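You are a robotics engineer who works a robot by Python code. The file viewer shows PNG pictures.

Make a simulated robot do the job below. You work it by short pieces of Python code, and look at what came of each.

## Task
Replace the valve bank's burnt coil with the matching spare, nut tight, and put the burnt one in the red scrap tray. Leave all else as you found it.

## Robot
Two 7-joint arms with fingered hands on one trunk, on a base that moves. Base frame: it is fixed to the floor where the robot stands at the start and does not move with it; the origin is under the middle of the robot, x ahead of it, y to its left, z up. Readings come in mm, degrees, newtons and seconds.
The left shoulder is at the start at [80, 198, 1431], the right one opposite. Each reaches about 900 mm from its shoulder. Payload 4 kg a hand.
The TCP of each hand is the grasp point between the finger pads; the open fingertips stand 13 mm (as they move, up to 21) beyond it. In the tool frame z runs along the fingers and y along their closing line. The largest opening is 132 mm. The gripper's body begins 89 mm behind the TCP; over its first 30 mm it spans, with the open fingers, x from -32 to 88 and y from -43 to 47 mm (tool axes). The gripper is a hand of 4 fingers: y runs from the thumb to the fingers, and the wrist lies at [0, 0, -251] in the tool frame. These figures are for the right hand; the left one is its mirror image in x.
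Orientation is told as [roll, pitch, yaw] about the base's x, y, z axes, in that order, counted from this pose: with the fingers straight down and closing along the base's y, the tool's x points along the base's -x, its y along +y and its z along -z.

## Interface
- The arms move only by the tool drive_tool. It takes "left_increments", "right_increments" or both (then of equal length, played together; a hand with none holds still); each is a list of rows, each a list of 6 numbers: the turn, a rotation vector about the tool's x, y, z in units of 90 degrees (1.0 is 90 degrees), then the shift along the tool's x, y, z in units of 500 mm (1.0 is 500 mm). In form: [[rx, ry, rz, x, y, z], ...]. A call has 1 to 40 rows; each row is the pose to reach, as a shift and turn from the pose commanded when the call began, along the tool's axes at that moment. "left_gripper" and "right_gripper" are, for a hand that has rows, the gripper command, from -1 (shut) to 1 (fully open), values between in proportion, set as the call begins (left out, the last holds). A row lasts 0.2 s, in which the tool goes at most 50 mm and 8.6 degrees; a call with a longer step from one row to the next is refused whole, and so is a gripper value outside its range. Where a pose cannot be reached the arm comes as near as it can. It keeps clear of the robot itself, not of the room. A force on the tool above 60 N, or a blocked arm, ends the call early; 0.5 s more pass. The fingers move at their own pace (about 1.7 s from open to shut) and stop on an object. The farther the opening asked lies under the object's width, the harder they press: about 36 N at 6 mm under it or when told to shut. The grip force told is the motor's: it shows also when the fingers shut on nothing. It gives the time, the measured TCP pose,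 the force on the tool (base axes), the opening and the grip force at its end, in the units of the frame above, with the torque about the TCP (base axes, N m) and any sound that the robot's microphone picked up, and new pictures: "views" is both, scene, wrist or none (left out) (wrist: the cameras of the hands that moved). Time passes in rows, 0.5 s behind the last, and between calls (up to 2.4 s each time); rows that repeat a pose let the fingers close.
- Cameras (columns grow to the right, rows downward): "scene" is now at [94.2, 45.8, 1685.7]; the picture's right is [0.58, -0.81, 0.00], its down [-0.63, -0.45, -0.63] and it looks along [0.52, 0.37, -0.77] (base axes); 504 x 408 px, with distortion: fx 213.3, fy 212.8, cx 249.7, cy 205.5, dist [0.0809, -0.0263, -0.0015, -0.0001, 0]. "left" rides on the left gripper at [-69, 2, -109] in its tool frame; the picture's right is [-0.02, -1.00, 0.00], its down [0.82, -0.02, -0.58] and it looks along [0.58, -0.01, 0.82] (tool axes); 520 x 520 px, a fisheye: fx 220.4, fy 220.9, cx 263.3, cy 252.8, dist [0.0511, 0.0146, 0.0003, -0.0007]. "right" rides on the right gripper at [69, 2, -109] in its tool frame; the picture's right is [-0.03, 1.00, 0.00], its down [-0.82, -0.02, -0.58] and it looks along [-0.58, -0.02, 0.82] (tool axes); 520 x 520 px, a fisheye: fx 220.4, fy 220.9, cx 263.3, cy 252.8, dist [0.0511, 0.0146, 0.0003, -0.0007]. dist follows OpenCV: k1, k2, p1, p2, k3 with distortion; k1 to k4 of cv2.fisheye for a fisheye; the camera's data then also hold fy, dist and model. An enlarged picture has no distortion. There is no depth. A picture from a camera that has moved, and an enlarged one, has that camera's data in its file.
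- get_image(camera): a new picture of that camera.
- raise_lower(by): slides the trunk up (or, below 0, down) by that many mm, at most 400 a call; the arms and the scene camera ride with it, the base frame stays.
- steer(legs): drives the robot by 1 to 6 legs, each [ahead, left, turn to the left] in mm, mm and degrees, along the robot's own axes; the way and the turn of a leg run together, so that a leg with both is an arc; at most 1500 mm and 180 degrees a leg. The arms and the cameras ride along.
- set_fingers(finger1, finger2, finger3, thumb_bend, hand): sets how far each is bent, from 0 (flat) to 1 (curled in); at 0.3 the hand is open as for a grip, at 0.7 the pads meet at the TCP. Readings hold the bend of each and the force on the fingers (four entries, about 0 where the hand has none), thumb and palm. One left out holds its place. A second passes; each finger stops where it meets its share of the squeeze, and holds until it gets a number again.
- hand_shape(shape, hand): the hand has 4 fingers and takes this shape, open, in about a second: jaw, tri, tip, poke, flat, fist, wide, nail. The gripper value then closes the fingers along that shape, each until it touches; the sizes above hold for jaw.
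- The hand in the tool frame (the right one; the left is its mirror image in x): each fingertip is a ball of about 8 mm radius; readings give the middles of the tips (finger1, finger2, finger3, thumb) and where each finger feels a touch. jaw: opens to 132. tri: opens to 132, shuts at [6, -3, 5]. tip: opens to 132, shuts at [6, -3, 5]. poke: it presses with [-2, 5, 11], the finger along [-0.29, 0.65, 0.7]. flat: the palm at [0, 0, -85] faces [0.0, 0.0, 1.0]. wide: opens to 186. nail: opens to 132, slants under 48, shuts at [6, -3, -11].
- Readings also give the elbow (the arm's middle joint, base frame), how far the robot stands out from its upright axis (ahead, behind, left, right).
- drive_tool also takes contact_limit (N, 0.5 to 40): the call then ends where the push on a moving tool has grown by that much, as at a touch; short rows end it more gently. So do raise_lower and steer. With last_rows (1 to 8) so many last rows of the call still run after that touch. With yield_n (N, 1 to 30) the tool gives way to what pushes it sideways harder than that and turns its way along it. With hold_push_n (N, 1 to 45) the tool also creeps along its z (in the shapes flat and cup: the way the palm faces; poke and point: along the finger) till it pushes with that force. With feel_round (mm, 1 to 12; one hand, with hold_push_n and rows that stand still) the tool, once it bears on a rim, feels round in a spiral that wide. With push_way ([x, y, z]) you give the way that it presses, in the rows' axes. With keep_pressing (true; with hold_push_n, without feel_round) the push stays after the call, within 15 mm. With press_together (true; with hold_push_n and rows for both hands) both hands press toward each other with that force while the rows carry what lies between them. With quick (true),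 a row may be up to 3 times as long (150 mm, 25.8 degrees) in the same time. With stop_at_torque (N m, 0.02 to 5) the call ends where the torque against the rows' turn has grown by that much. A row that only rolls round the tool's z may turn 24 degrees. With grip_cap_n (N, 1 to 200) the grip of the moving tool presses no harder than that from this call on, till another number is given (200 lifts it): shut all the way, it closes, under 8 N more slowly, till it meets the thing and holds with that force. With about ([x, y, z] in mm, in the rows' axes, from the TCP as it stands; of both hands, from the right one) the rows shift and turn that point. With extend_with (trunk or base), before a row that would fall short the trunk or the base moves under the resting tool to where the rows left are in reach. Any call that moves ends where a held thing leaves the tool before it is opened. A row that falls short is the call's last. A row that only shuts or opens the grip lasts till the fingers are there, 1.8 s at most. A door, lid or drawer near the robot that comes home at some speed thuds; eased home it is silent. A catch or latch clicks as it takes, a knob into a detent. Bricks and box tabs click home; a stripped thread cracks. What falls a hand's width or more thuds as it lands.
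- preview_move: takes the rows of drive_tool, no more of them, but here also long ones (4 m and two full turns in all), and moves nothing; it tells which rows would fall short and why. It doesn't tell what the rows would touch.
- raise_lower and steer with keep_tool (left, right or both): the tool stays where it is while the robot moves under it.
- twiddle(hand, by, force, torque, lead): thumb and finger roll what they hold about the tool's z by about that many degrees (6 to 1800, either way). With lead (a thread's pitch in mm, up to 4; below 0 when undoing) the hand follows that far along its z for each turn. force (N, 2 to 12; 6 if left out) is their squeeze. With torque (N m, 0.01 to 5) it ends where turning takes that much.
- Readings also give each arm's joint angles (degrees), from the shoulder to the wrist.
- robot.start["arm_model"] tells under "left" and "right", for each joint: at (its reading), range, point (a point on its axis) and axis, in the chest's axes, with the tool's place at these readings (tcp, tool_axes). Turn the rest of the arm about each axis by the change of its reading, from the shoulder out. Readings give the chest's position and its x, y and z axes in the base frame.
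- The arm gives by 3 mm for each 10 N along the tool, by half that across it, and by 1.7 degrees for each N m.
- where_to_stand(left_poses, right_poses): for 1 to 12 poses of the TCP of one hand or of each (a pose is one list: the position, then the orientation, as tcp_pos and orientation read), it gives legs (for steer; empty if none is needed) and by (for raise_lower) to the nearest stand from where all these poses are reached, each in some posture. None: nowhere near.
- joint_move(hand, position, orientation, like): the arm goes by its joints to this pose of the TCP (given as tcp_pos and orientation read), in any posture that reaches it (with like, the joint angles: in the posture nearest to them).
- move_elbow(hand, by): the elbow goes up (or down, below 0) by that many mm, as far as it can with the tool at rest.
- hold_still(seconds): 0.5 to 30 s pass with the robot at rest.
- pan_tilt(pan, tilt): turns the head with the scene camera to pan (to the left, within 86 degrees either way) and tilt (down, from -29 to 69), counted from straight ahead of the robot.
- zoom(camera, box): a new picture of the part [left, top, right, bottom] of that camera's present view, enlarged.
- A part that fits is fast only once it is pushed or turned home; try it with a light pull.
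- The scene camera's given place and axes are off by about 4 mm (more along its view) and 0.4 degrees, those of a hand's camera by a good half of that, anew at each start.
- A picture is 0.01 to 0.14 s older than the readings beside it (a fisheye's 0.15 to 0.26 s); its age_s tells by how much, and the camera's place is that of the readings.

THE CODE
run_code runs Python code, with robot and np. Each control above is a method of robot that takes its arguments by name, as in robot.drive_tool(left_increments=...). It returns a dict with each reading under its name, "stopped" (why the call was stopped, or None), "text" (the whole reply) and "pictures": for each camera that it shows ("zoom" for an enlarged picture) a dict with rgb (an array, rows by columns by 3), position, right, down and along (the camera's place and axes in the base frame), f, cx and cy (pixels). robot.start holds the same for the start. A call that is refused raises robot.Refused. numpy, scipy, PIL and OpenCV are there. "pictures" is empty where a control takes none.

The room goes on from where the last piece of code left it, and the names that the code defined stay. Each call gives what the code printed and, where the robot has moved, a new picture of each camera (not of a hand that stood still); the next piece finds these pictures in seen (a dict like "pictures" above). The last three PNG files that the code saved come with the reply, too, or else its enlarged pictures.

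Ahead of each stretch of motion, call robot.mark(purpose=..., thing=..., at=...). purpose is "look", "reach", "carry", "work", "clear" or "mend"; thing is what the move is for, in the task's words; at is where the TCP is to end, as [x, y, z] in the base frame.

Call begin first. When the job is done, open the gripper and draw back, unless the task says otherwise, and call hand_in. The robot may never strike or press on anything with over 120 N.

Request:
begin()

```text
The code runs in /workdir/runs/start0.
time_s: 0.0
left_tcp_pos: [296.6, 350.5, 951.2]
left_orientation: [-0.1, 0.0, -0.1]
left_wrist_force: [-0.9, -0.4, 0.7]
left_moment: [-0.01, 0.01, 0.01]
left_grip_width: 131.8
left_gripper_force: 0.1
left_shape: jaw
left_bend: [0.3, 0.3, 0.3, 0.3]
left_finger forces: [0.0, 0.0, 0.0, 0.0, 0.0, 0.1]
left_fingertips: [[-18.6, 73.5, 5.3], [17.6, 74.0, 5.0], [17.9, -74.1, 4.6], [-17.9, -75.1, 5.2]]
left_joint angles: [35.3, -40.1, 52.2, 95.5, 52.0, -137.3, 106.7]
left_elbow: [49.9, 174.1, 1145.4]
right_tcp_pos: [316.8, 24.1, 979.2]
right_orientation: [0.0, 0.0, 0.0]
right_wrist_force: [0.4, 0.4, 0.7]
right_moment: [-0.01, 0.02, 0.04]
right_grip_width: 131.9
right_gripper_force: 0.1
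right_shape: jaw
right_bend: [0.3, 0.3, 0.3, 0.3]
right_finger forces: [0.1, 0.0, 0.1, 0.0, 0.1, 0.1]
right_fingertips: [[18.2, 74.1, 5.5], [-17.4, 74.0, 5.2], [-18.2, -74.3, 5.4], [17.7, -73.9, 5.5]]
right_joint angles: [-43.0, -25.1, 49.0, 90.2, 117.0, 151.3, 70.0]
right_elbow: [103.2, -172.9, 1139.3]
trunk travel left (down, up): [-840.0, 0.0]
robot x, y, heading: [0.7, 0.0, -0.1]
stands out: [391.0, 275.0, 434.0, 327.0]
chest position: [1.0, 0.8, 1430.9]
chest axes: [[1.0, 0.0, -0.0008], [0.0, 1.0, -0.0006], [0.0008, 0.0006, 1.0]]
head pan, tilt: [35.5, 50.7]
at 0 s; pictures: scene, right, left
```

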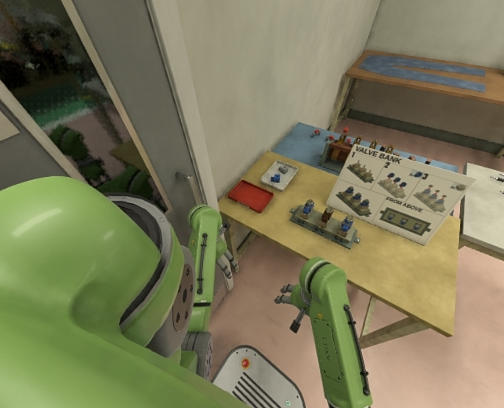

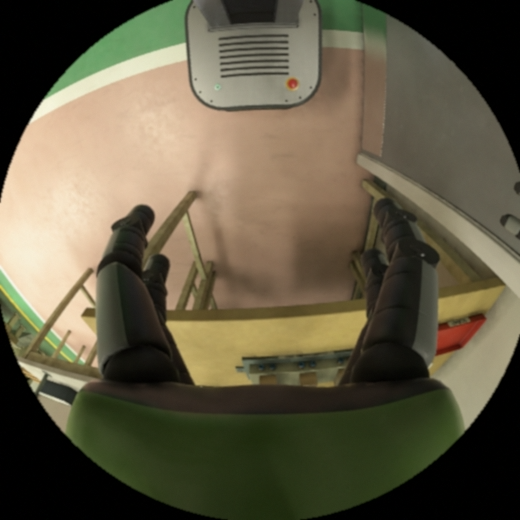

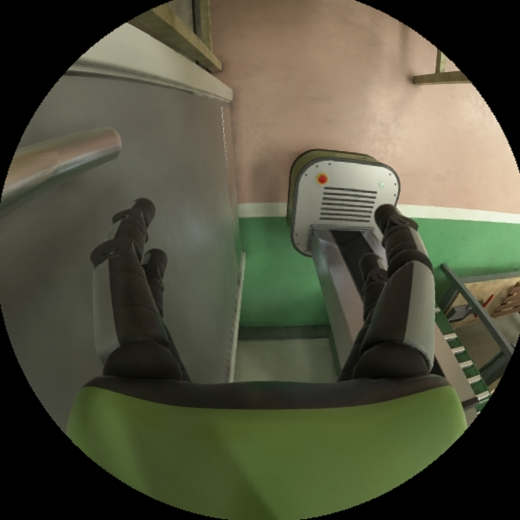

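```python
print(robot.start.keys())
for k,v in robot.start['pictures'].items():
    print(k,{a:b for a,b in v.items() if a!='rgb'})
print(robot.start['arm_model'])
r1=robot.zoom(camera='scene',box=[320,135,480,250])
r2=robot.zoom(camera='scene',box=[282,185,366,255])
r3=robot.zoom(camera='scene',box=[222,150,306,220])
print(r1['text'])
```

```text
dict_keys(['stopped', 'text', 'time_s', 'left_tcp_pos', 'left_orientation', 'left_wrist_force', 'left_moment', 'left_grip_width', 'left_gripper_force', 'left_shape', 'left_bend', 'left_finger forces', 'left_fingertips', 'left_joint angles', 'left_elbow', 'right_tcp_pos', 'right_orientation', 'right_wrist_force', 'right_moment', 'right_grip_width', 'right_gripper_force', 'right_shape', 'right_bend', 'right_finger forces', 'right_fingertips', 'right_joint angles', 'right_elbow', 'trunk travel left (down, up)', 'robot x, y, heading', 'stands out', 'chest position', 'chest axes', 'head pan, tilt', 'pictures', 'arm_model'])
scene {'position': array([  94.2,   45.8, 1685.7]), 'right': array([ 0.5809, -0.814 ,  0.    ]), 'down': array([-0.6302, -0.4497, -0.6329]), 'along': array([ 0.5152,  0.3676, -0.7742]), 'f': 213.3, 'cx': 249.7, 'cy': 205.5, 'fy': 212.8, 'dist': array([ 0.0809, -0.0263, -0.0015, -0.0001,  0.    ]), 'model': 'radial', 'age_s': 0.046}
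right {'position': array([ 247.5,   26.6, 1089.4]), 'right': array([ 2.490e-02,  9.997e-01, -3.000e-04]), 'down': array([ 0.8166, -0.0202,  0.5768]), 'along': array([ 0.5767, -0.0147, -0.8168]), 'f': 220.4, 'cx': 263.3, 'cy': 252.8, 'fy': 220.9, 'dist': array([ 0.0511,  0.0146,  0.0003, -0.0007]), 'model': 'fisheye', 'age_s': 0.232}
left {'position': array([ 367.8,  352.2, 1061.3]), 'right': array([ 0.0252, -0.9997, -0.0022]), 'down': array([-0.8161, -0.0219,  0.5775]), 'along': array([-0.5774, -0.0128, -0.8164]), 'f': 220.4, 'cx': 263.3, 'cy': 252.8, 'fy': 220.9, 'dist': array([ 0.0511,  0.0146,  0.0003, -0.0007]), 'model': 'fisheye', 'age_s': 0.175}
{'left': {'at': [35.27, -40.14, 52.22, 95.51, 51.97, -137.35, 106.7], 'range': [[-107.0, 107.0], [-66.0, 124.0], [-26.0, 95.0], [2.0, 147.0], [-164.0, 164.0], [-164.0, 164.0], [-172.0, 172.0]], 'point': [[78.8, 196.6, 100.4], [78.8, 196.7, 0.3], [-9.4, 134.2, -128.2], [48.2, 175.0, -284.8], [133.0, 235.0, -289.5], [294.4, 349.2, -226.6], [294.5, 349.3, -296.6]], 'axis': [[-0.0008, -0.0006, 1.0], [0.5775, -0.8164, 0.0], [0.5775, -0.8164, 0.0], [0.5775, -0.8164, 0.0], [-0.778, -0.5503, -0.3032], [-0.2499, -0.8302, 0.4984], [-0.001, -0.0019, 1.0]], 'slides': [False, False, False, False, False, False, False], 'tcp': [294.7, 349.7, -478.0], 'tool_axes': [[-1.0, 0.0006, -0.001], [0.0006, 1.0, 0.0019], [0.001, 0.0019, -1.0]]}, 'right': {'at': [-42.97, -25.1, 49.0, 90.17, 117.04, 151.35, 70.02], 'range': [[-107.0, 107.0], [-66.0, 124.0], [-26.0, 95.0], [2.0, 147.0], [-164.0, 164.0], [-164.0, 164.0], [-172.0, 172.0]], 'point': [[78.8, -198.4, 100.1], [78.8, -198.4, 0.1], [26.8, -246.9, -152.1], [100.8, -177.9, -290.9], [176.8, -107.2, -283.9], [315.4, 21.9, -199.1], [315.4, 21.9, -269.1]], 'axis': [[0.0008, 0.0006, -1.0], [0.6816, -0.7318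, 0.0001], [0.6816, -0.7318, 0.0001], [0.6816, -0.7318, 0.0001], [0.6678, 0.622, 0.4088], [0.2964, 0.8141, -0.4994], [0.0009, 0.0006, -1.0]], 'slides': [False, False, False, False, False, False, False], 'tcp': [315.6, 22.0, -450.4], 'tool_axes': [[-1.0, 0.0001, -0.0009], [0.0001, 1.0, 0.0006], [0.0009, 0.0006, -1.0]]}}
3.38 times; it has an f, cx and cy of its own
at 0 s; pictures: 002_zoom.png, 003_zoom.png, 004_zoom.png
```

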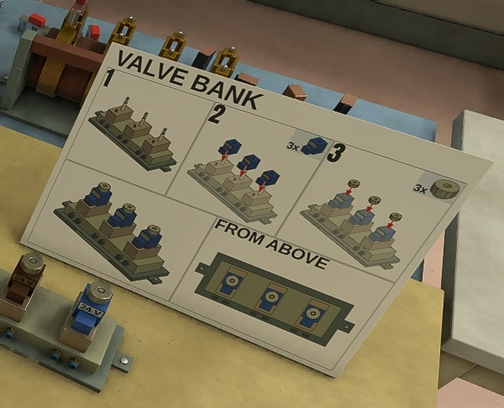

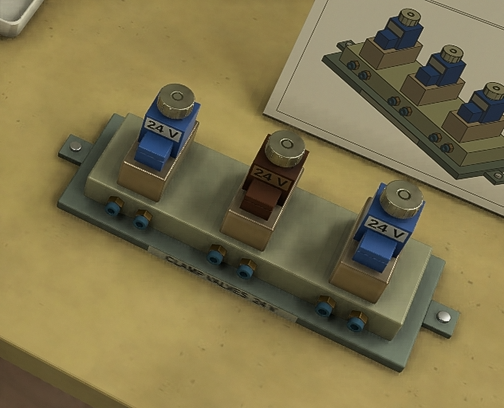

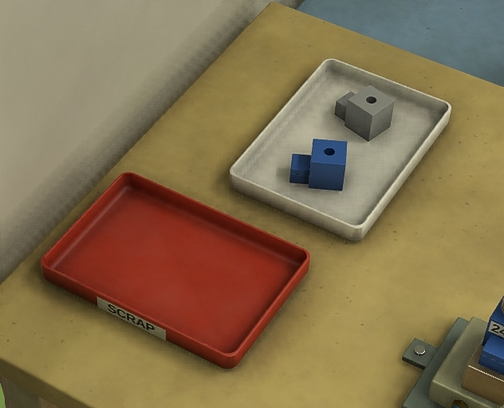

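```python
import cv2
from PIL import Image
from scipy.spatial.transform import Rotation as Rot
np.set_printoptions(precision=2,suppress=True,linewidth=150)
P={}
P['s0']=robot.start['pictures']['scene']
P['card0']=r1['pictures']['zoom'];P['bank0']=r2['pictures']['zoom'];P['tray0']=r3['pictures']['zoom']
print({a:b for a,b in P['bank0'].items() if a!='rgb'})
def save(p,name,scale=2,box=None):
    im=Image.fromarray(np.asarray(p['rgb']).astype(np.uint8))
    if box: im=im.crop(box)
    im=im.resize((int(im.width*scale),int(im.height*scale)),Image.LANCZOS); im.save(name)
a=robot.zoom(camera='scene',box=[265,160,295,184])['pictures']['zoom'];save(a,'a.png')
b=robot.zoom(camera='scene',box=[372,145,474,235])['pictures']['zoom'];save(b,'b.png')
c=robot.zoom(camera='scene',box=[332,138,402,225])['pictures']['zoom'];save(c,'c.png')
```

```text
{'position': array([  94.2,   45.8, 1685.7]), 'right': array([ 0.58, -0.81,  0.  ]), 'down': array([-0.63, -0.45, -0.63]), 'along': array([ 0.52,  0.37, -0.77]), 'f': 1246.6, 'cx': -174.7, 'cy': 119.5, 'age_s': 0.046}
at 0 s; pictures: a.png, b.png, c.png
```

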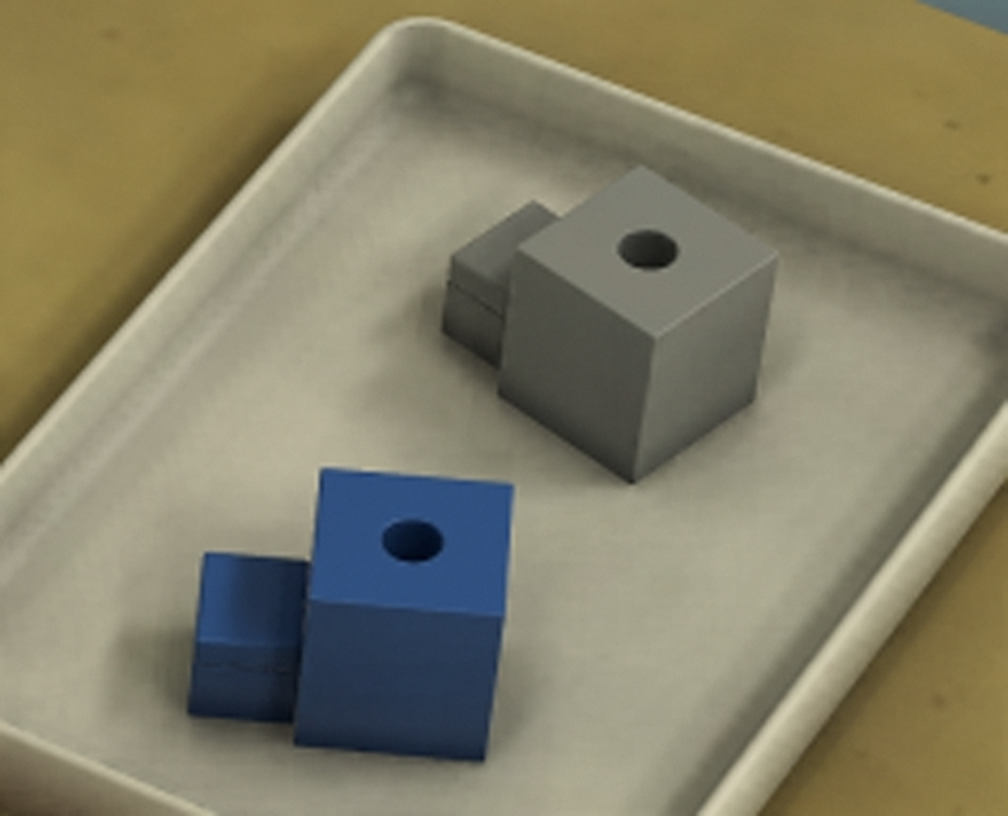

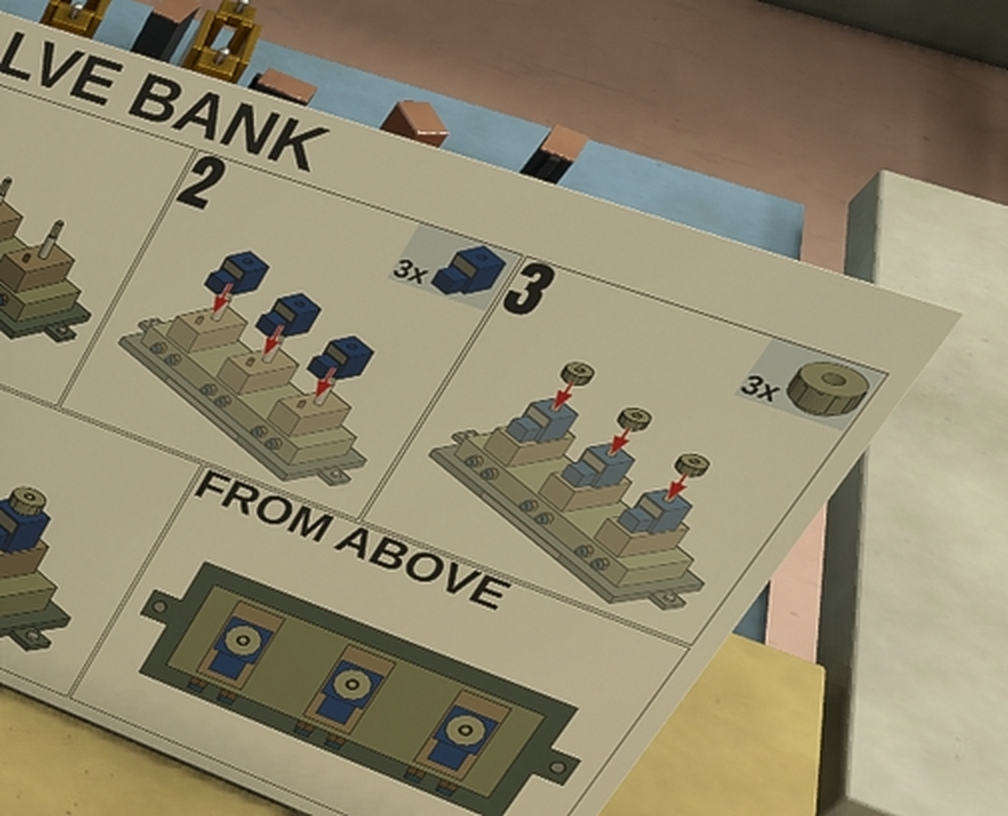

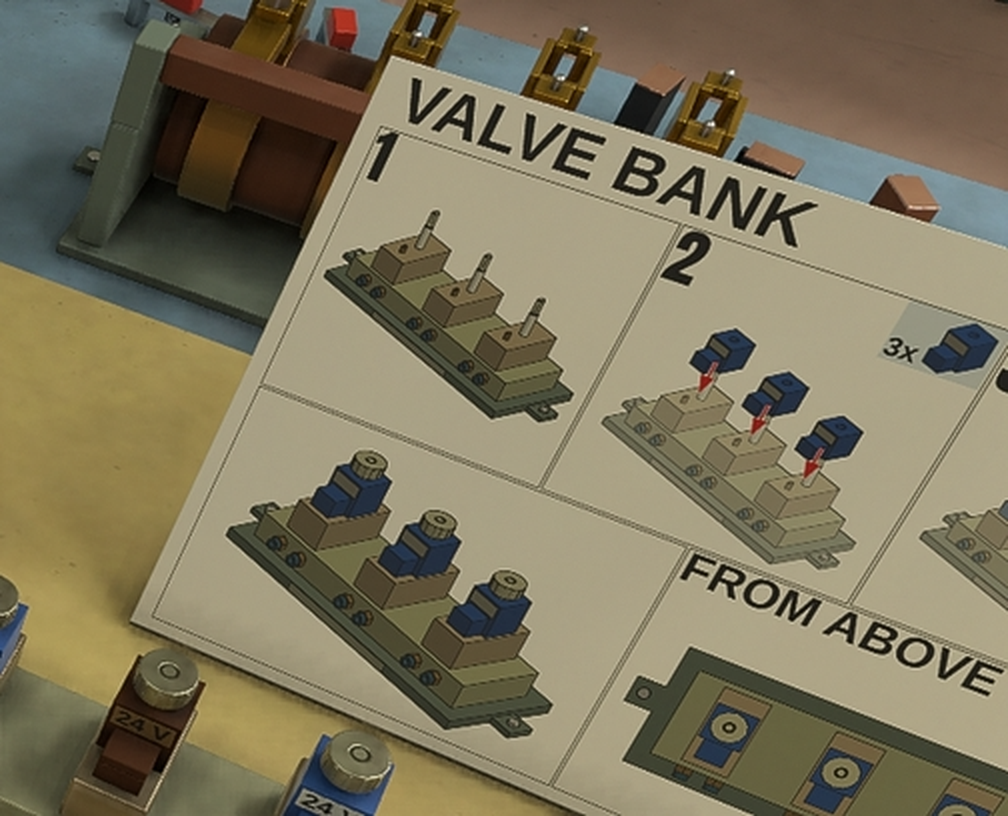

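```python
def ray(p,u,v):
    fx=p['f'];fy=p.get('fy',fx)
    m=p.get('model')
    if m is None or p.get('dist') is None:
        x=(u-p['cx'])/fx;y=(v-p['cy'])/fy
    else:
        K=np.array([[fx,0,p['cx']],[0,fy,p['cy']],[0,0,1.]])
        pt=np.array([[[u,v]]],float)
        if m=='fisheye': x,y=cv2.fisheye.undistortPoints(pt,K,np.array(p['dist'],float))[0,0]
        else: x,y=cv2.undistortPoints(pt,K,np.array(p['dist'],float))[0,0]
    d=x*np.array(p['right'])+y*np.array(p['down'])+np.array(p['along'])
    return np.array(p['position'],float),d/np.linalg.norm(d)
def proj(p,X):
    X=np.atleast_2d(np.array(X,float))-np.array(p['position'])
    c=np.stack([X@p['right'],X@p['down'],X@p['along']],1)
    fx=p['f'];fy=p.get('fy',fx);m=p.get('model')
    K=np.array([[fx,0,p['cx']],[0,fy,p['cy']],[0,0,1.]])
    if m is None or p.get('dist') is None:
        return np.stack([fx*c[:,0]/c[:,2]+p['cx'],fy*c[:,1]/c[:,2]+p['cy']],1)
    if m=='fisheye': return cv2.fisheye.projectPoints(c[None],np.zeros(3),np.zeros(3),K,np.array(p['dist'],float))[0][0]
    return cv2.projectPoints(c,np.zeros(3),np.zeros(3),K,np.array(p['dist'],float))[0][:,0]
def onz(p,u,v,z):
    o,d=ray(p,u,v);return o+d*(z-o[2])/d[2]
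def tri(*obs):
    A=np.zeros((3,3));b=np.zeros(3);R=[]
    for p,u,v in obs:
        o,d=ray(p,u,v);M=np.eye(3)-np.outer(d,d);A+=M;b+=M@o;R.append((o,M))
    X=np.linalg.solve(A,b)
    return X,[round(float(np.linalg.norm(M@(X-o))),1) for o,M in R]
P['r0']=robot.start['pictures']['right']
a=robot.zoom(camera='right',box=[225,300,365,400])['pictures']['zoom'];save(a,'a.png');P['rb0']=a
b=robot.zoom(camera='right',box=[410,270,510,370])['pictures']['zoom'];save(b,'b.png');P['rt0']=b
save(P['bank0'],'c.png')
print(tri((P['s0'],454,335),(P['r0'],83,310)))
```

```text
(array([ 612.37, -438.94,  810.75]), [2.3, 2.3])
at 0 s; pictures: a.png, b.png, c.png
```

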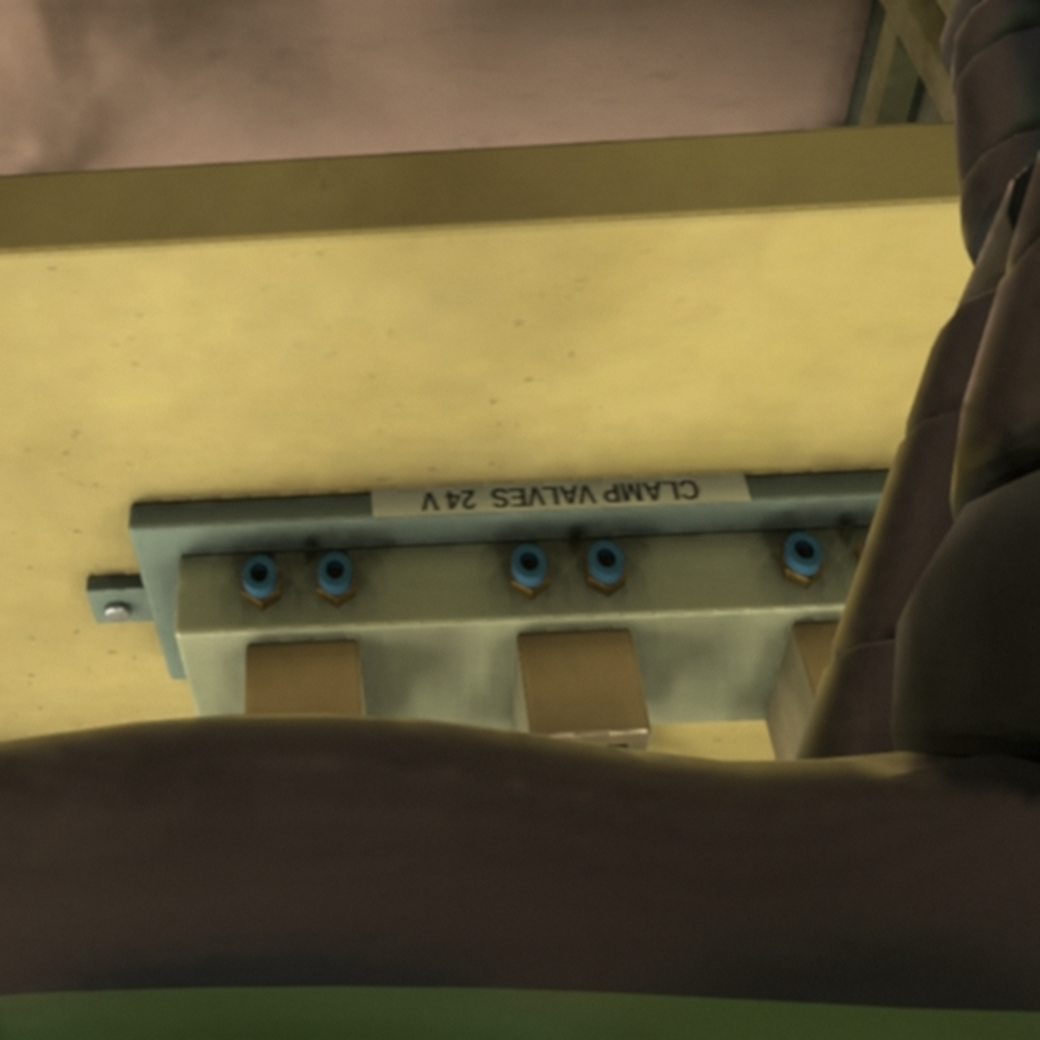

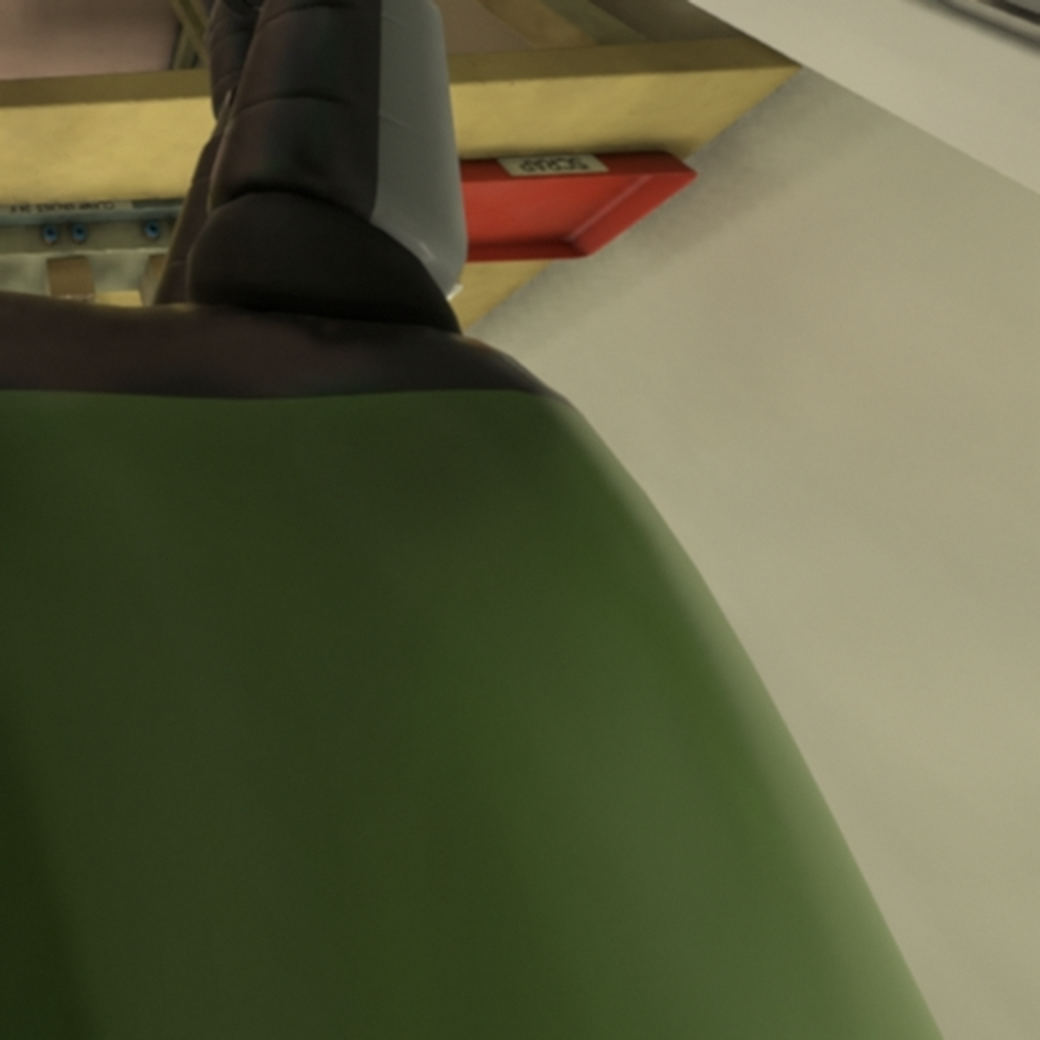

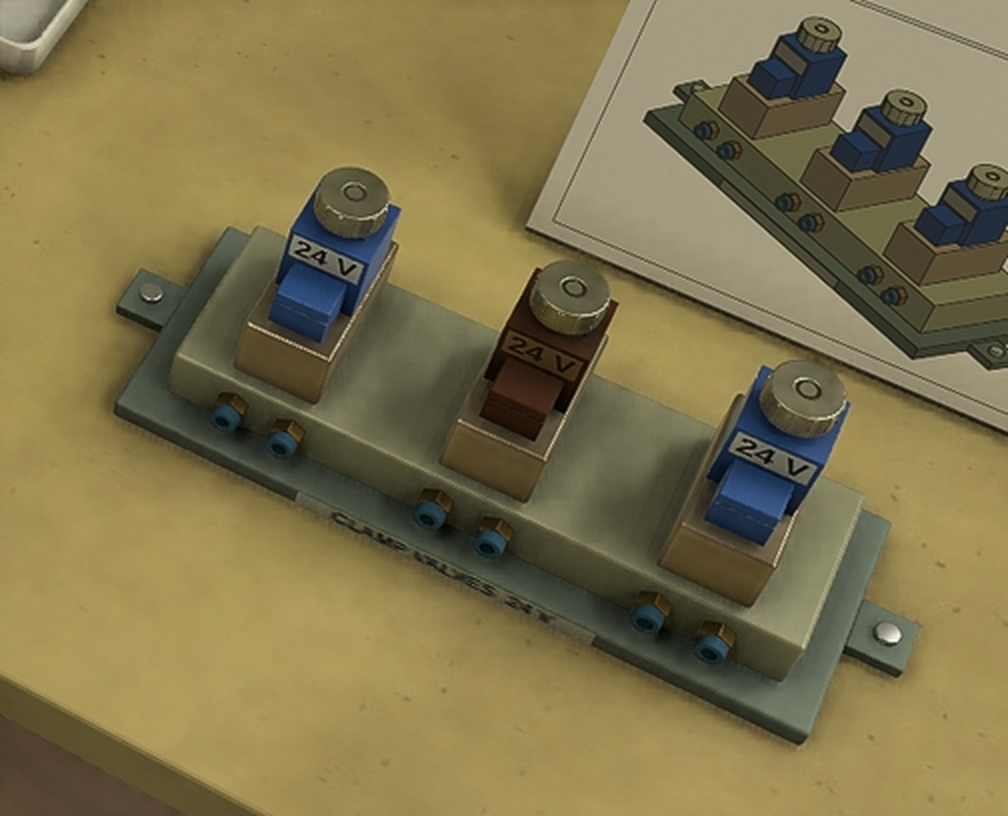

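```python
def h(u,v,s=2): return ((u+0.5)/s-0.5,(v+0.5)/s-0.5)
B=P['bank0'];R=P['rb0']
prs={'bolt':((888,633),(117,610)),'p6':((709,650),(259,574)),'p5':((646,619),(335,571)),'p4':((488,545),(528,562)),'p3':((428,516),(606,558)),'p2':((280,446),(804,551)),
'platecorner_bot':((804,744),(133,504)),'manif_top':((803,648),(177,633)),'midblock_botR':((528,500),(517,634)),'midblock_botL':((443,462),(631,629))}
for k,(a,b) in prs.items(): print(k,tri((B,*h(*a)),(R,*h(*b))))
```

```text
bolt (array([766.56, -49.78, 851.68]), [6.7, 6.7])
p6 (array([705.29,   4.2 , 869.58]), [6.5, 6.5])
p5 (array([703.43,  28.65, 870.15]), [6.9, 6.9])
p4 (array([696.7 ,  90.26, 872.17]), [7.2, 7.2])
p3 (array([694.59, 114.61, 872.65]), [7.5, 7.5])
p2 (array([687.66, 175.16, 875.46]), [7.7, 7.7])
platecorner_bot (array([706.69, -40.01, 844.6 ]), [7.3, 7.3])
manif_top (array([717.65, -22.84, 881.61]), [6.6, 6.6])
midblock_botR (array([714.3 ,  85.78, 885.94]), [7.5, 7.5])
midblock_botL (array([709.07, 120.11, 887.86]), [8.6, 8.6])
at 0 s; pictures: none, as the robot has not moved
```

```python
for k in ['rb0','r0','bank0','s0']:
    print(k,{a:(np.round(b,4).tolist() if not isinstance(b,str) else b) for a,b in P[k].items() if a!='rgb'})
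for k,(a,b) in prs.items():
    o,d=ray(B,*h(*a));o2,d2=ray(R,*h(*b))
    print(k,proj(P['s0'],o+d*1000),proj(P['r0'],o2+d2*500))
save(P['r0'],'a.png',7,(225,300,365,400))
save(P['s0'],'b.png',10,(282,185,366,255))
```

```text
rb0 {'position': [247.5, 26.6, 1089.4], 'right': [0.0249, 0.9997, -0.0003], 'down': [0.8166, -0.0202, 0.5768], 'along': [0.5767, -0.0147, -0.8168], 'f': 679.4, 'cx': 135.9, 'cy': -91.4, 'age_s': 0.232}
r0 {'position': [247.5, 26.6, 1089.4], 'right': [0.0249, 0.9997, -0.0003], 'down': [0.8166, -0.0202, 0.5768], 'along': [0.5767, -0.0147, -0.8168], 'f': 220.4, 'cx': 263.3, 'cy': 252.8, 'fy': 220.9, 'dist': [0.0511, 0.0146, 0.0003, -0.0007], 'model': 'fisheye', 'age_s': 0.232}
bank0 {'position': [94.2, 45.8, 1685.7], 'right': [0.5809, -0.814, 0.0], 'down': [-0.6302, -0.4497, -0.6329], 'along': [0.5152, 0.3676, -0.7742], 'f': 1246.6, 'cx': -174.7, 'cy': 119.5, 'age_s': 0.046}
s0 {'position': [94.2, 45.8, 1685.7], 'right': [0.5809, -0.814, 0.0], 'down': [-0.6302, -0.4497, -0.6329], 'along': [0.5152, 0.3676, -0.7742], 'f': 213.3, 'cx': 249.7, 'cy': 205.5, 'fy': 212.8, 'dist': [0.0809, -0.0263, -0.0015, -0.0001, 0.0], 'model': 'radial', 'age_s': 0.046}
bolt [[357.59 239.65]] [[240.19 370.88]]
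p6 [[341.58 241.  ]] [[261.28 366.59]]
p5 [[335.97 238.26]] [[272.69 366.15]]
p4 [[321.99 231.78]] [[301.44 364.15]]
p3 [[316.72 229.26]] [[312.85 363.03]]
p2 [[303.8  223.19]] [[340.83 360.  ]]
platecorner_bot [[350.14 249.26]] [[242.16 357.1 ]]
manif_top [[349.97 240.89]] [[249.15 373.99]]
midblock_botR [[325.49 227.91]] [[299.35 373.41]]
midblock_botL [[318.02 224.61]] [[315.79 371.85]]
at 0 s; pictures: a.png, b.png
```

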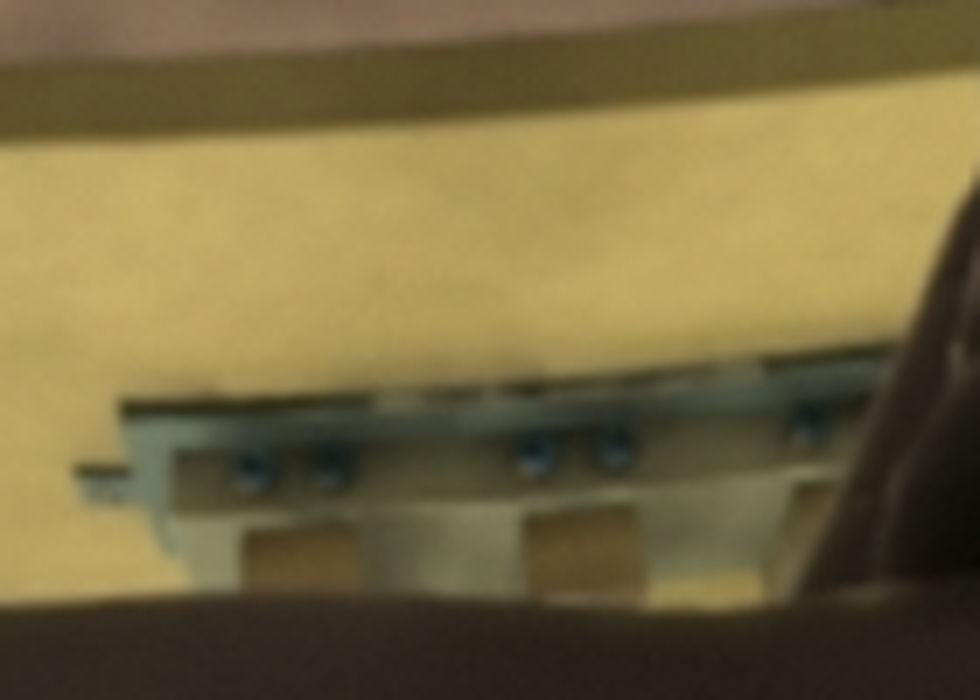

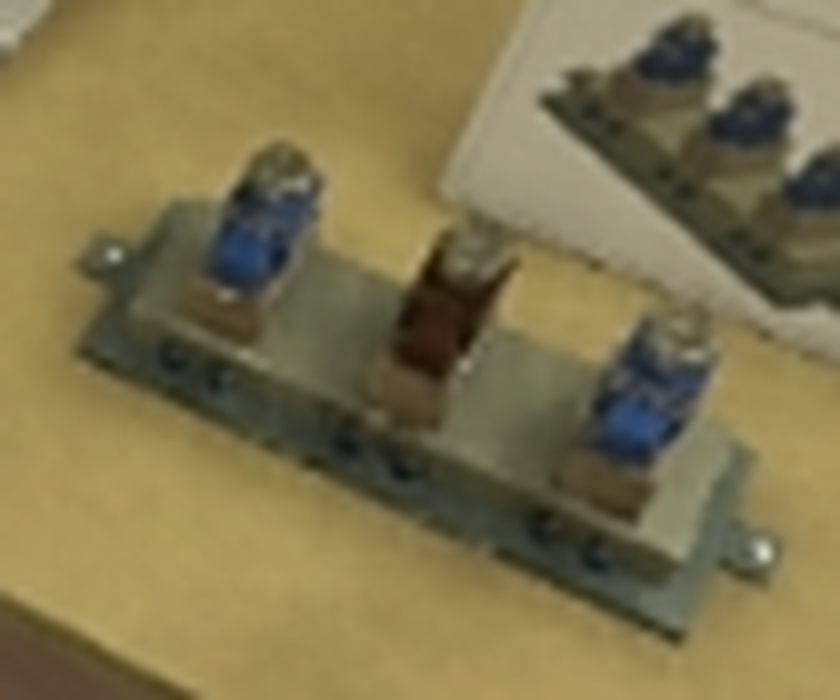

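```python
S=P['s0'];T=P['tray0']
zt=842
for k,(u,v) in {'tabFR':(454,335),'tabFL':(218,208),'tabBL':(268,151),'tabBR':(459,218),'cardBL':(326,204),'cardBR':(424,246)}.items(): print(k,onz(S,u,v,zt))
for k,(u,v) in {'redFL':(41,262),'redBL':(127,172),'redBR':(311,256),'redFR':(234,358),'wFL':(230,173),'wBL':(329,58),'wBR':(453,106),'wFR':(358,231)}.items(): print(k,onz(T,u,v,zt+20))
print('blue',onz(T,329,151,zt+38),'grey',onz(T,371,100,zt+38))
for z in (950,960,970): print(z,[onz(B,*h(*q),z) for q in [(353,191),(573,288),(807,388)]])
# vertical edges: card top corners
for u,v in [(354,143),(475,179)]:
    for z in (1050,1100,1150): print('cardtop',onz(S,u,v,z))
L=robot.start['pictures']['left'];P['l0']=L
print('handle tip',tri((S,178,176),(L,115,142)),tri((S,188,176),(L,115,142)))
a=robot.zoom(camera='scene',box=[140,130,270,270])['pictures']['zoom'];save(a,'a.png');P['door0']=a
save(L,'b.png')
```

```text
tabFR [ 595.97 -420.72  842.  ]
tabFL [549.28 567.22 842.  ]
tabBL [1091.74  613.47  842.  ]
tabBR [1158.11 -390.05  842.  ]
cardBL [889.01 135.95 842.  ]
cardBR [ 904.71 -289.78  842.  ]
redFL [633.58 570.44 862.  ]
redBL [769.84 576.82 862.  ]
redBR [779.06 378.98 862.  ]
redFR [643.44 371.23 862.  ]
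wFL [825.33 496.73 862.  ]
wBL [1026.13  508.05  862.  ]
wBR [1033.49  369.31  862.  ]
wFR [830.07 360.27 862.  ]
blue [888.07 427.58 880.  ] grey [974.36 431.53 880.  ]
950 [array([761.45, 187.93, 950.  ]), array([765.57,  99.92, 950.  ]), array([771.08,  12.66, 950.  ])]
960 [array([752.38, 185.99, 960.  ]), array([756.44,  99.19, 960.  ]), array([761.88,  13.11, 960.  ])]
970 [array([743.31, 184.06, 970.  ]), array([747.32,  98.45, 970.  ]), array([752.68,  13.56, 970.  ])]
cardtop [1137.93  161.05 1050.  ]
cardtop [1055.84  151.99 1100.  ]
cardtop [ 973.75  142.92 1150.  ]
cardtop [1156.28 -312.59 1050.  ]
cardtop [1072.74 -284.4  1100.  ]
cardtop [ 989.21 -256.21 1150.  ]
handle tip (array([ 342.25,  327.38, 1269.54]), [107.2, 107.2]) (array([ 352.19,  322.58, 1264.54]), [97.7, 97.7])
at 0 s; pictures: a.png, b.png
```

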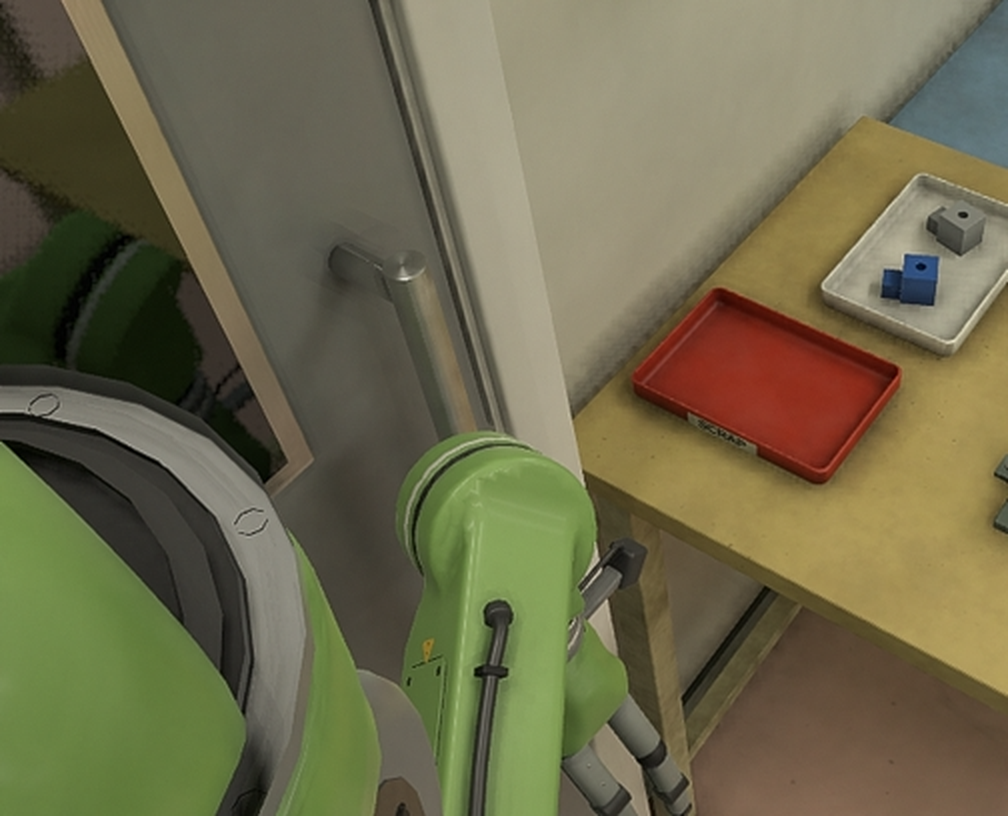

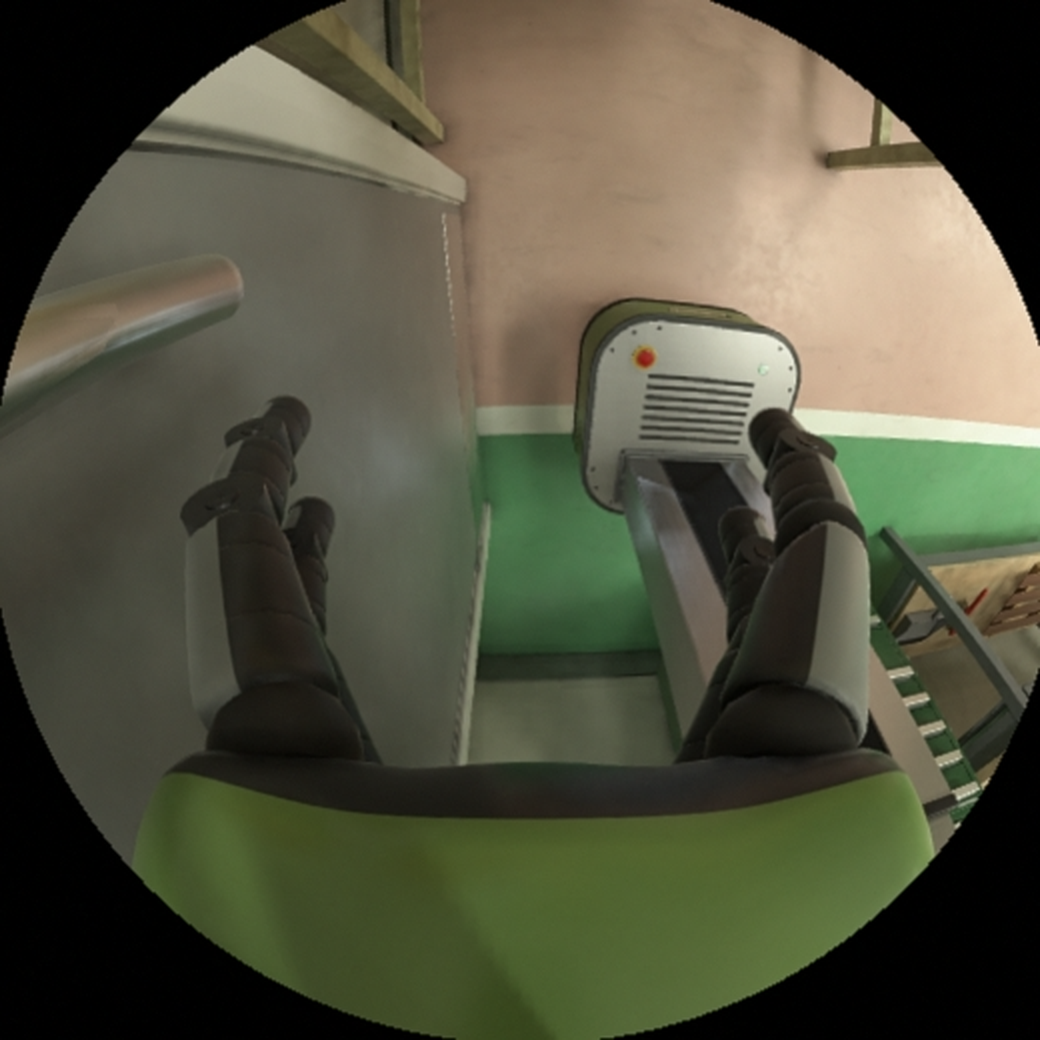

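```python
D=P['door0']
o1,d1=ray(D,*h(404,265));o2,d2=ray(L,*h(225,280))
t=np.linalg.solve(np.array([d1[:2],-d2[:2]]).T,(o2-o1)[:2]);print('handle',o1+d1*t[0],o2+d2*t[1])
for q in [(465,180),(465,202),(478,410),(442,130),(442,142),(828,152),(828,168)]: print(q,onz(L,*h(*q),0))
w=robot.where_to_stand(left_poses=[[755,99,935,0,0,185-360],[755,99,1030,0,0,-175],[705,470,870,0,0,180],[888,428,862,0,0,126],[888,428,1000,0,0,126]],right_poses=[[755,99,958,0,0,5],[755,99,1040,0,0,5]])
print(w['text'])
w=robot.where_to_stand(left_poses=[[755,99,935,0,0,5],[755,99,1030,0,0,5],[705,470,870,0,0,0],[888,428,862,0,0,-54],[888,428,1000,0,0,-54]],right_poses=[[755,99,958,0,0,5],[755,99,1040,0,0,5]])
print(w['text'])
```

```text
handle [ 359.61  447.45 1269.58] [359.61 447.45 930.32]
(465, 180) [475.24 491.6    0.  ]
(465, 202) [426.29 491.9    0.  ]
(478, 410) [-81.6 470.6   0. ]
(442, 130) [588.1  540.87   0.  ]
(442, 142) [561.46 541.06   0.  ]
(828, 152) [ 648.52 -342.81    0.  ]
(828, 168) [ 610.6  -349.37    0.  ]
legs: [[525.0, 0.0, 0.0]]
by: 0.0
legs: [[525.0, 0.0, 0.0]]
by: 0.0
at 0 s; pictures: scene
```

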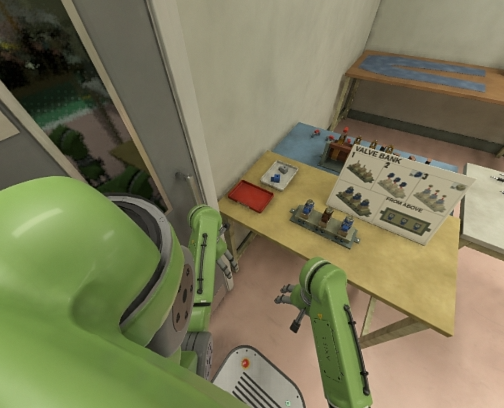

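```python
from scipy.optimize import least_squares
AM=robot.start['arm_model']
R0=np.diag([-1.,1,-1])
def Rrpy(o): return Rot.from_euler('xyz',o,degrees=True).as_matrix()@R0
def rpy(Rm): return Rot.from_matrix(Rm@R0.T).as_euler('xyz',degrees=True)
def fk(hand,q):
    m=AM[hand];Rc=np.eye(3);tc=np.zeros(3);pts=[]
    for i in range(7):
        p=np.array(m['point'][i]);a=np.array(m['axis'][i]);a=a/np.linalg.norm(a)
        pts.append(Rc@p+tc)
        Ri=Rot.from_rotvec(a*np.radians(q[i]-m['at'][i])).as_matrix()
        tc=Rc@(p-Ri@p)+tc;Rc=Rc@Ri
    return Rc@np.array(m['tcp'])+tc,Rc@np.array(m['tool_axes']).T,np.array(pts)
def ik(hand,pos,ori,chest,q0):
    Rt=Rrpy(ori);rg=np.array(AM[hand]['range']);q0=np.array(q0,float)
    def f(q):
        p,Rm,_=fk(hand,q)
        return np.r_[p+chest-pos,Rot.from_matrix(Rm@Rt.T).as_rotvec()*400,(q-q0)*0.01]
    s=least_squares(f,np.clip(q0,rg[:,0]+1.1,rg[:,1]-1.1),bounds=(rg[:,0]+1,rg[:,1]-1))
    return s.x,np.linalg.norm(s.fun[:6])
for chest in ([350,0,1431],[400,0,1431],[350,0,1300],[400,0,1330],[420,-20,1350]):
    chest=np.array(chest,float);print('chest',chest)
    q=np.array(AM['left']['at']);q[6]-=180
    for pos,yaw in [([755,99,935],185),([755,99,1030],185),([705,470,870],180),([888,428,862],126),([888,428,1000],126),([640,300,1020],180)]:
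        q,e=ik('left',np.array(pos,float),[0,0,yaw],chest,q);print('  L',pos,q.round(0),round(e,1),(fk('left',q)[2][3]+chest).round(0))
    q=AM['right']['at']
    for pos,yaw in [([755,99,958],5),([755,99,1040],5),([700,-150,1040],5)]:
        q,e=ik('right',np.array(pos,float),[0,0,yaw],chest,q);print('  R',pos,q.round(0),round(e,1),(fk('right',q)[2][3]+chest).round(0))
```

```text
chest [ 350.    0. 1431.]
  L [755, 99, 935] [ -17.  -27.   55.   75.   47. -130.  -21.] 0.0 [ 463.  187. 1150.]
  L [755, 99, 1030] [ -17.  -35.   79.   69.   60. -147.   -9.] 0.0 [ 472.  184. 1198.]
  L [705, 470, 870] [  45.  -13.   44.   61.   37. -113.  -98.] 0.0 [ 487.  254. 1143.]
  L [888, 428, 862] [  27.   25.   20.   38.   31. -100. -140.] 0.0 [ 622.  294. 1187.]
  L [888, 428, 1000] [  27.   15.   47.   40.   46. -128. -125.] 0.0 [ 615.  290. 1223.]
  L [640, 300, 1020] [  26.  -63.   80.   92.   54. -141.  -62.] 0.0 [ 371.  168. 1205.]
  R [755, 99, 958] [-42.   3.  35.  70. 128. 137.  75.] 0.0 [ 532. -104. 1152.]
  R [755, 99, 1040] [-42.  -3.  57.  60. 115. 154.  63.] 0.0 [ 539.  -98. 1196.]
  R [700, -150, 1040] [-10. -50.  79.  86. 114. 155.  29.] 0.0 [ 413. -201. 1194.]
chest [ 400.    0. 1431.]
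  L [755, 99, 935] [ -20.  -38.   57.   83.   47. -129.  -19.] 0.0 [ 467.  201. 1152.]
  L [755, 99, 1030] [ -19.  -49.   82.   79.   59. -147.   -6.] 0.0 [ 476.  198. 1200.]
  L [705, 470, 870] [  50.  -20.   46.   67.   38. -114. -103.] 0.0 [ 510.  234. 1139.]
  L [888, 428, 862] [  29.   11.   29.   48.   34. -106. -140.] 0.0 [ 624.  279. 1161.]
  L [888, 428, 1000] [  29.    2.   56.   48.   49. -134. -124.] 0.0 [ 624.  279. 1205.]
  L [640, 300, 1020] [  33.  -65.   68.  108.   57. -145.  -65.] 0.0 [ 390.  139. 1195.]
  R [755, 99, 958] [-47.  -5.  38.  77. 125. 141.  77.] 0.0 [ 551. -121. 1142.]
  R [755, 99, 1040] [-47. -13.  64.  65. 112. 157.  65.] 0.0 [ 558. -113. 1190.]
  R [700, -150, 1040] [-12. -60.  76.  99. 115. 154.  32.] 0.0 [ 415. -212. 1195.]
chest [ 350.    0. 1300.]
  L [755, 99, 935] [ -17.  -41.   94.   60.   60. -148.   -8.] 0.0 [ 472.  184. 1101.]
  L [755, 99, 1030] [ -17.  -38.   94.   66.   73. -163.    5.] 55.3 [ 484.  180. 1104.]
  L [705, 470, 870] [  45.  -13.   51.   76.   64. -153.  -71.] 0.0 [ 497.  264. 1027.]
  L [888, 428, 862] [  27.   22.   27.   58.   51. -136. -120.] 0.0 [ 618.  292. 1060.]
  L [888, 428, 1000] [  27.   18.   63.   35.   68. -157. -103.] 0.0 [ 629.  298. 1150.]
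  L [640, 300, 1020] [  26.  -65.   94.   92.   73. -163.  -43.] 53.7 [ 394.  180. 1100.]
  R [755, 99, 958] [-42.  -5.  71.  51. 107. 163.  54.] 0.0 [ 543.  -94. 1099.]
  R [755, 99, 1040] [-42.  -2.  94.  26. 107. 163.  54.] 8.6 [ 548.  -90. 1175.]
  R [700, -150, 1040] [-10. -63.  94.  93. 107. 163.  22.] 66.9 [ 397. -204. 1099.]
chest [ 400.    0. 1330.]
  L [755, 99, 935] [ -19.  -52.   87.   76.   57. -144.   -8.] 0.0 [ 474.  198. 1110.]
  L [755, 99, 1030] [ -19.  -54.   94.   81.   73. -163.    8.] 36.2 [ 478.  197. 1126.]
  L [705, 470, 870] [  50.  -20.   50.   81.   57. -145.  -83.] 0.0 [ 515.  241. 1045.]
  L [888, 428, 862] [  29.   10.   32.   65.   50. -135. -123.] 0.0 [ 624.  279. 1063.]
  L [888, 428, 1000] [  29.    3.   71.   42.   68. -157. -106.] 0.0 [ 636.  285. 1150.]
  L [640, 300, 1020] [  33.  -65.   75.  111.   73. -163.  -49.] 51.9 [ 406.  150. 1101.]
  R [755, 99, 958] [-47. -14.  69.  63. 108. 162.  60.] 0.0 [ 560. -111. 1100.]
  R [755, 99, 1040] [-47. -16.  94.  41. 107. 163.  59.] 12.3 [ 564. -107. 1169.]
  R [700, -150, 1040] [-12. -65.  94.  91. 107. 163.  24.] 50.1 [ 441. -207. 1130.]
chest [ 420.  -20. 1350.]
  L [755, 99, 935] [ -17.  -54.   80.   84.   55. -142.  -13.] 0.0 [ 469.  186. 1117.]
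  L [755, 99, 1030] [ -17.  -61.   94.   86.   73. -163.    5.] 18.9 [ 475.  184. 1148.]
  L [705, 470, 870] [  55.  -20.   49.   78.   52. -137.  -93.] 0.0 [ 532.  223. 1064.]
  L [888, 428, 862] [  33.    7.   33.   62.   47. -129. -130.] 0.0 [ 632.  262. 1080.]
  L [888, 428, 1000] [  33.    0.   69.   45.   64. -153. -113.] 0.0 [ 643.  269. 1157.]
  L [640, 300, 1020] [  41.  -65.   72.  113.   73. -163.  -58.] 36.9 [ 428.  114. 1117.]
  R [755, 99, 958] [-51. -11.  60.  68. 109. 160.  65.] 0.0 [ 574. -125. 1103.]
  R [755, 99, 1040] [-51. -17.  92.  43. 107. 163.  63.] 0.0 [ 575. -124. 1181.]
  R [700, -150, 1040] [-19. -65.  86.  99. 107. 163.  30.] 43.2 [ 444. -237. 1135.]
at 0 s; pictures: none, as the robot has not moved
```

```python
st=dict(robot.start)
def upd(r):
    for k,v in r.items():
        if k not in('pictures','text'): st[k]=v
    return r
def pose(hand): return np.array(st[hand+'_tcp_pos'],float),Rrpy(st[hand+'_orientation'])
def show(r,hands=('left','right')):
    print('t',r.get('time_s'),'stopped:',r['stopped'])
    for hd in hands:
        print(' ',hd,r[hd+'_tcp_pos'],r[hd+'_orientation'],'F',r[hd+'_wrist_force'],'M',r[hd+'_moment'],'w',r[hd+'_grip_width'],'g',r[hd+'_gripper_force'])
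        print('    tips',r[hd+'_fingertips'],'ff',r[hd+'_finger forces'],'q',r[hd+'_joint angles'])
    known=('left_','right_','time_s','trunk','robot x','stands','chest','head')
    for l in r['text'].split('\n'):
        if not l.startswith(known) or 'touch' in l or 'mean' in l: print('  |',l)
def path(hand,wps,n=None,vmax=42,wmax=7.8,start=None,turn=None):
    """wps: list of (pos, yaw or rpy); smooth spline through them; rows relative to present pose"""
    from scipy.interpolate import PchipInterpolator
    p0,Rm0=start if start is not None else pose(hand)
    ps=[p0];rs=[np.zeros(3)]
    for w in wps:
        ps.append(np.array(w[0],float))
        if w[1] is None: rs.append(rs[-1]);continue
        o=[0,0,w[1]] if np.isscalar(w[1]) else w[1]
        rv=Rot.from_matrix(Rm0.T@Rrpy(o)).as_rotvec()
        if turn is not None and np.linalg.norm(rv)>2.5 and np.sign(rv[2])!=turn: rv=rv*(1-2*np.pi/np.linalg.norm(rv))
        rs.append(rv)
    ps=np.array(ps);rs=np.array(rs)
    seg=np.maximum(np.maximum(np.linalg.norm(np.diff(ps,axis=0),axis=1)/vmax,np.degrees(np.linalg.norm(np.diff(rs,axis=0),axis=1))/wmax),1e-3)
    s=np.r_[0,np.cumsum(seg)];f=PchipInterpolator(s/s[-1],np.c_[ps,rs])
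    def mk(n):
        v=np.minimum(1,np.minimum(np.arange(1,n+1)/2.5,np.arange(n,0,-1)/3.));u=np.cumsum(v)/v.sum()
        X=f(np.r_[0,u]);d=np.diff(X,axis=0)
        return X[1:],(np.linalg.norm(d[:,:3],axis=1).max()<=vmax*1.1 and np.degrees(np.linalg.norm(d[:,3:],axis=1)).max()<=wmax*1.07)
    if n is None:
        n=max(2,int(np.ceil(s[-1])))
        while not mk(n)[1]: n+=1
    X=mk(n)[0]
    return [list(map(float,np.r_[np.degrees(x[3:])/90,Rm0.T@(x[:3]-p0)/500])) for x in X]
robot.mark(purpose='reach',thing="nut of the burnt coil",at=[710,10,1060])
r=upd(robot.hand_shape(shape='tip',hand='right'));show(r,['right'])
Lr=path('left',[([275,305,1000],-40),([275,295,1020],-178)])
Rr=path('right',[([310,10,1060],4)],n=len(Lr))
print(len(Lr))
print(robot.preview_move(left_increments=Lr,right_increments=Rr)['text'])
```

```text
t 0.9 stopped: None
  right [316.8, 24.0, 979.3] [-0.1, 0.1, 0.0] F [0.0, -0.6, -0.7] M [0.0, 0.01, 0.02] w 131.9 g 0.0
    tips [[18.2, 74.1, 5.5], [-17.4, 74.0, 5.2], [-18.2, -74.3, 5.4], [17.7, -73.9, 5.5]] ff [0.0, 0.1, 0.0, 0.1, 0.0, 0.1] q [-42.9, -25.1, 49.1, 90.1, 116.9, 151.5, 69.9]
24
left hand would fall short: row 7, 8, 9, 10, 11, 12, 13, 14, 15, 16, 17, 18, 19, 20, 21, 22, 23, 24 (row 7: the arm would meet the robot's body; short by 1.0 mm and 4.0 degrees; no clear posture reaches the last pose from here; it does with the base 0.0 mm ahead and 100.0 to the left; it does with the tool turned by [1.0, -15.0, 0.0] degrees about the base axes; with extend_with the robot looks for a place from which the rows are in reach)
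left fingertips at the last pose, as now bent (base frame): [[259.0, 220.0, 1016.0], [294.0, 221.0, 1016.0], [289.0, 369.0, 1016.0], [253.0, 368.0, 1016.0]]
right fingertips at the last pose, as now bent (base frame): [[286.0, 81.0, 1056.0], [322.0, 84.0, 1056.0], [333.0, -64.0, 1055.0], [297.0, -67.0, 1055.0]]
at 1 s; pictures: scene
```

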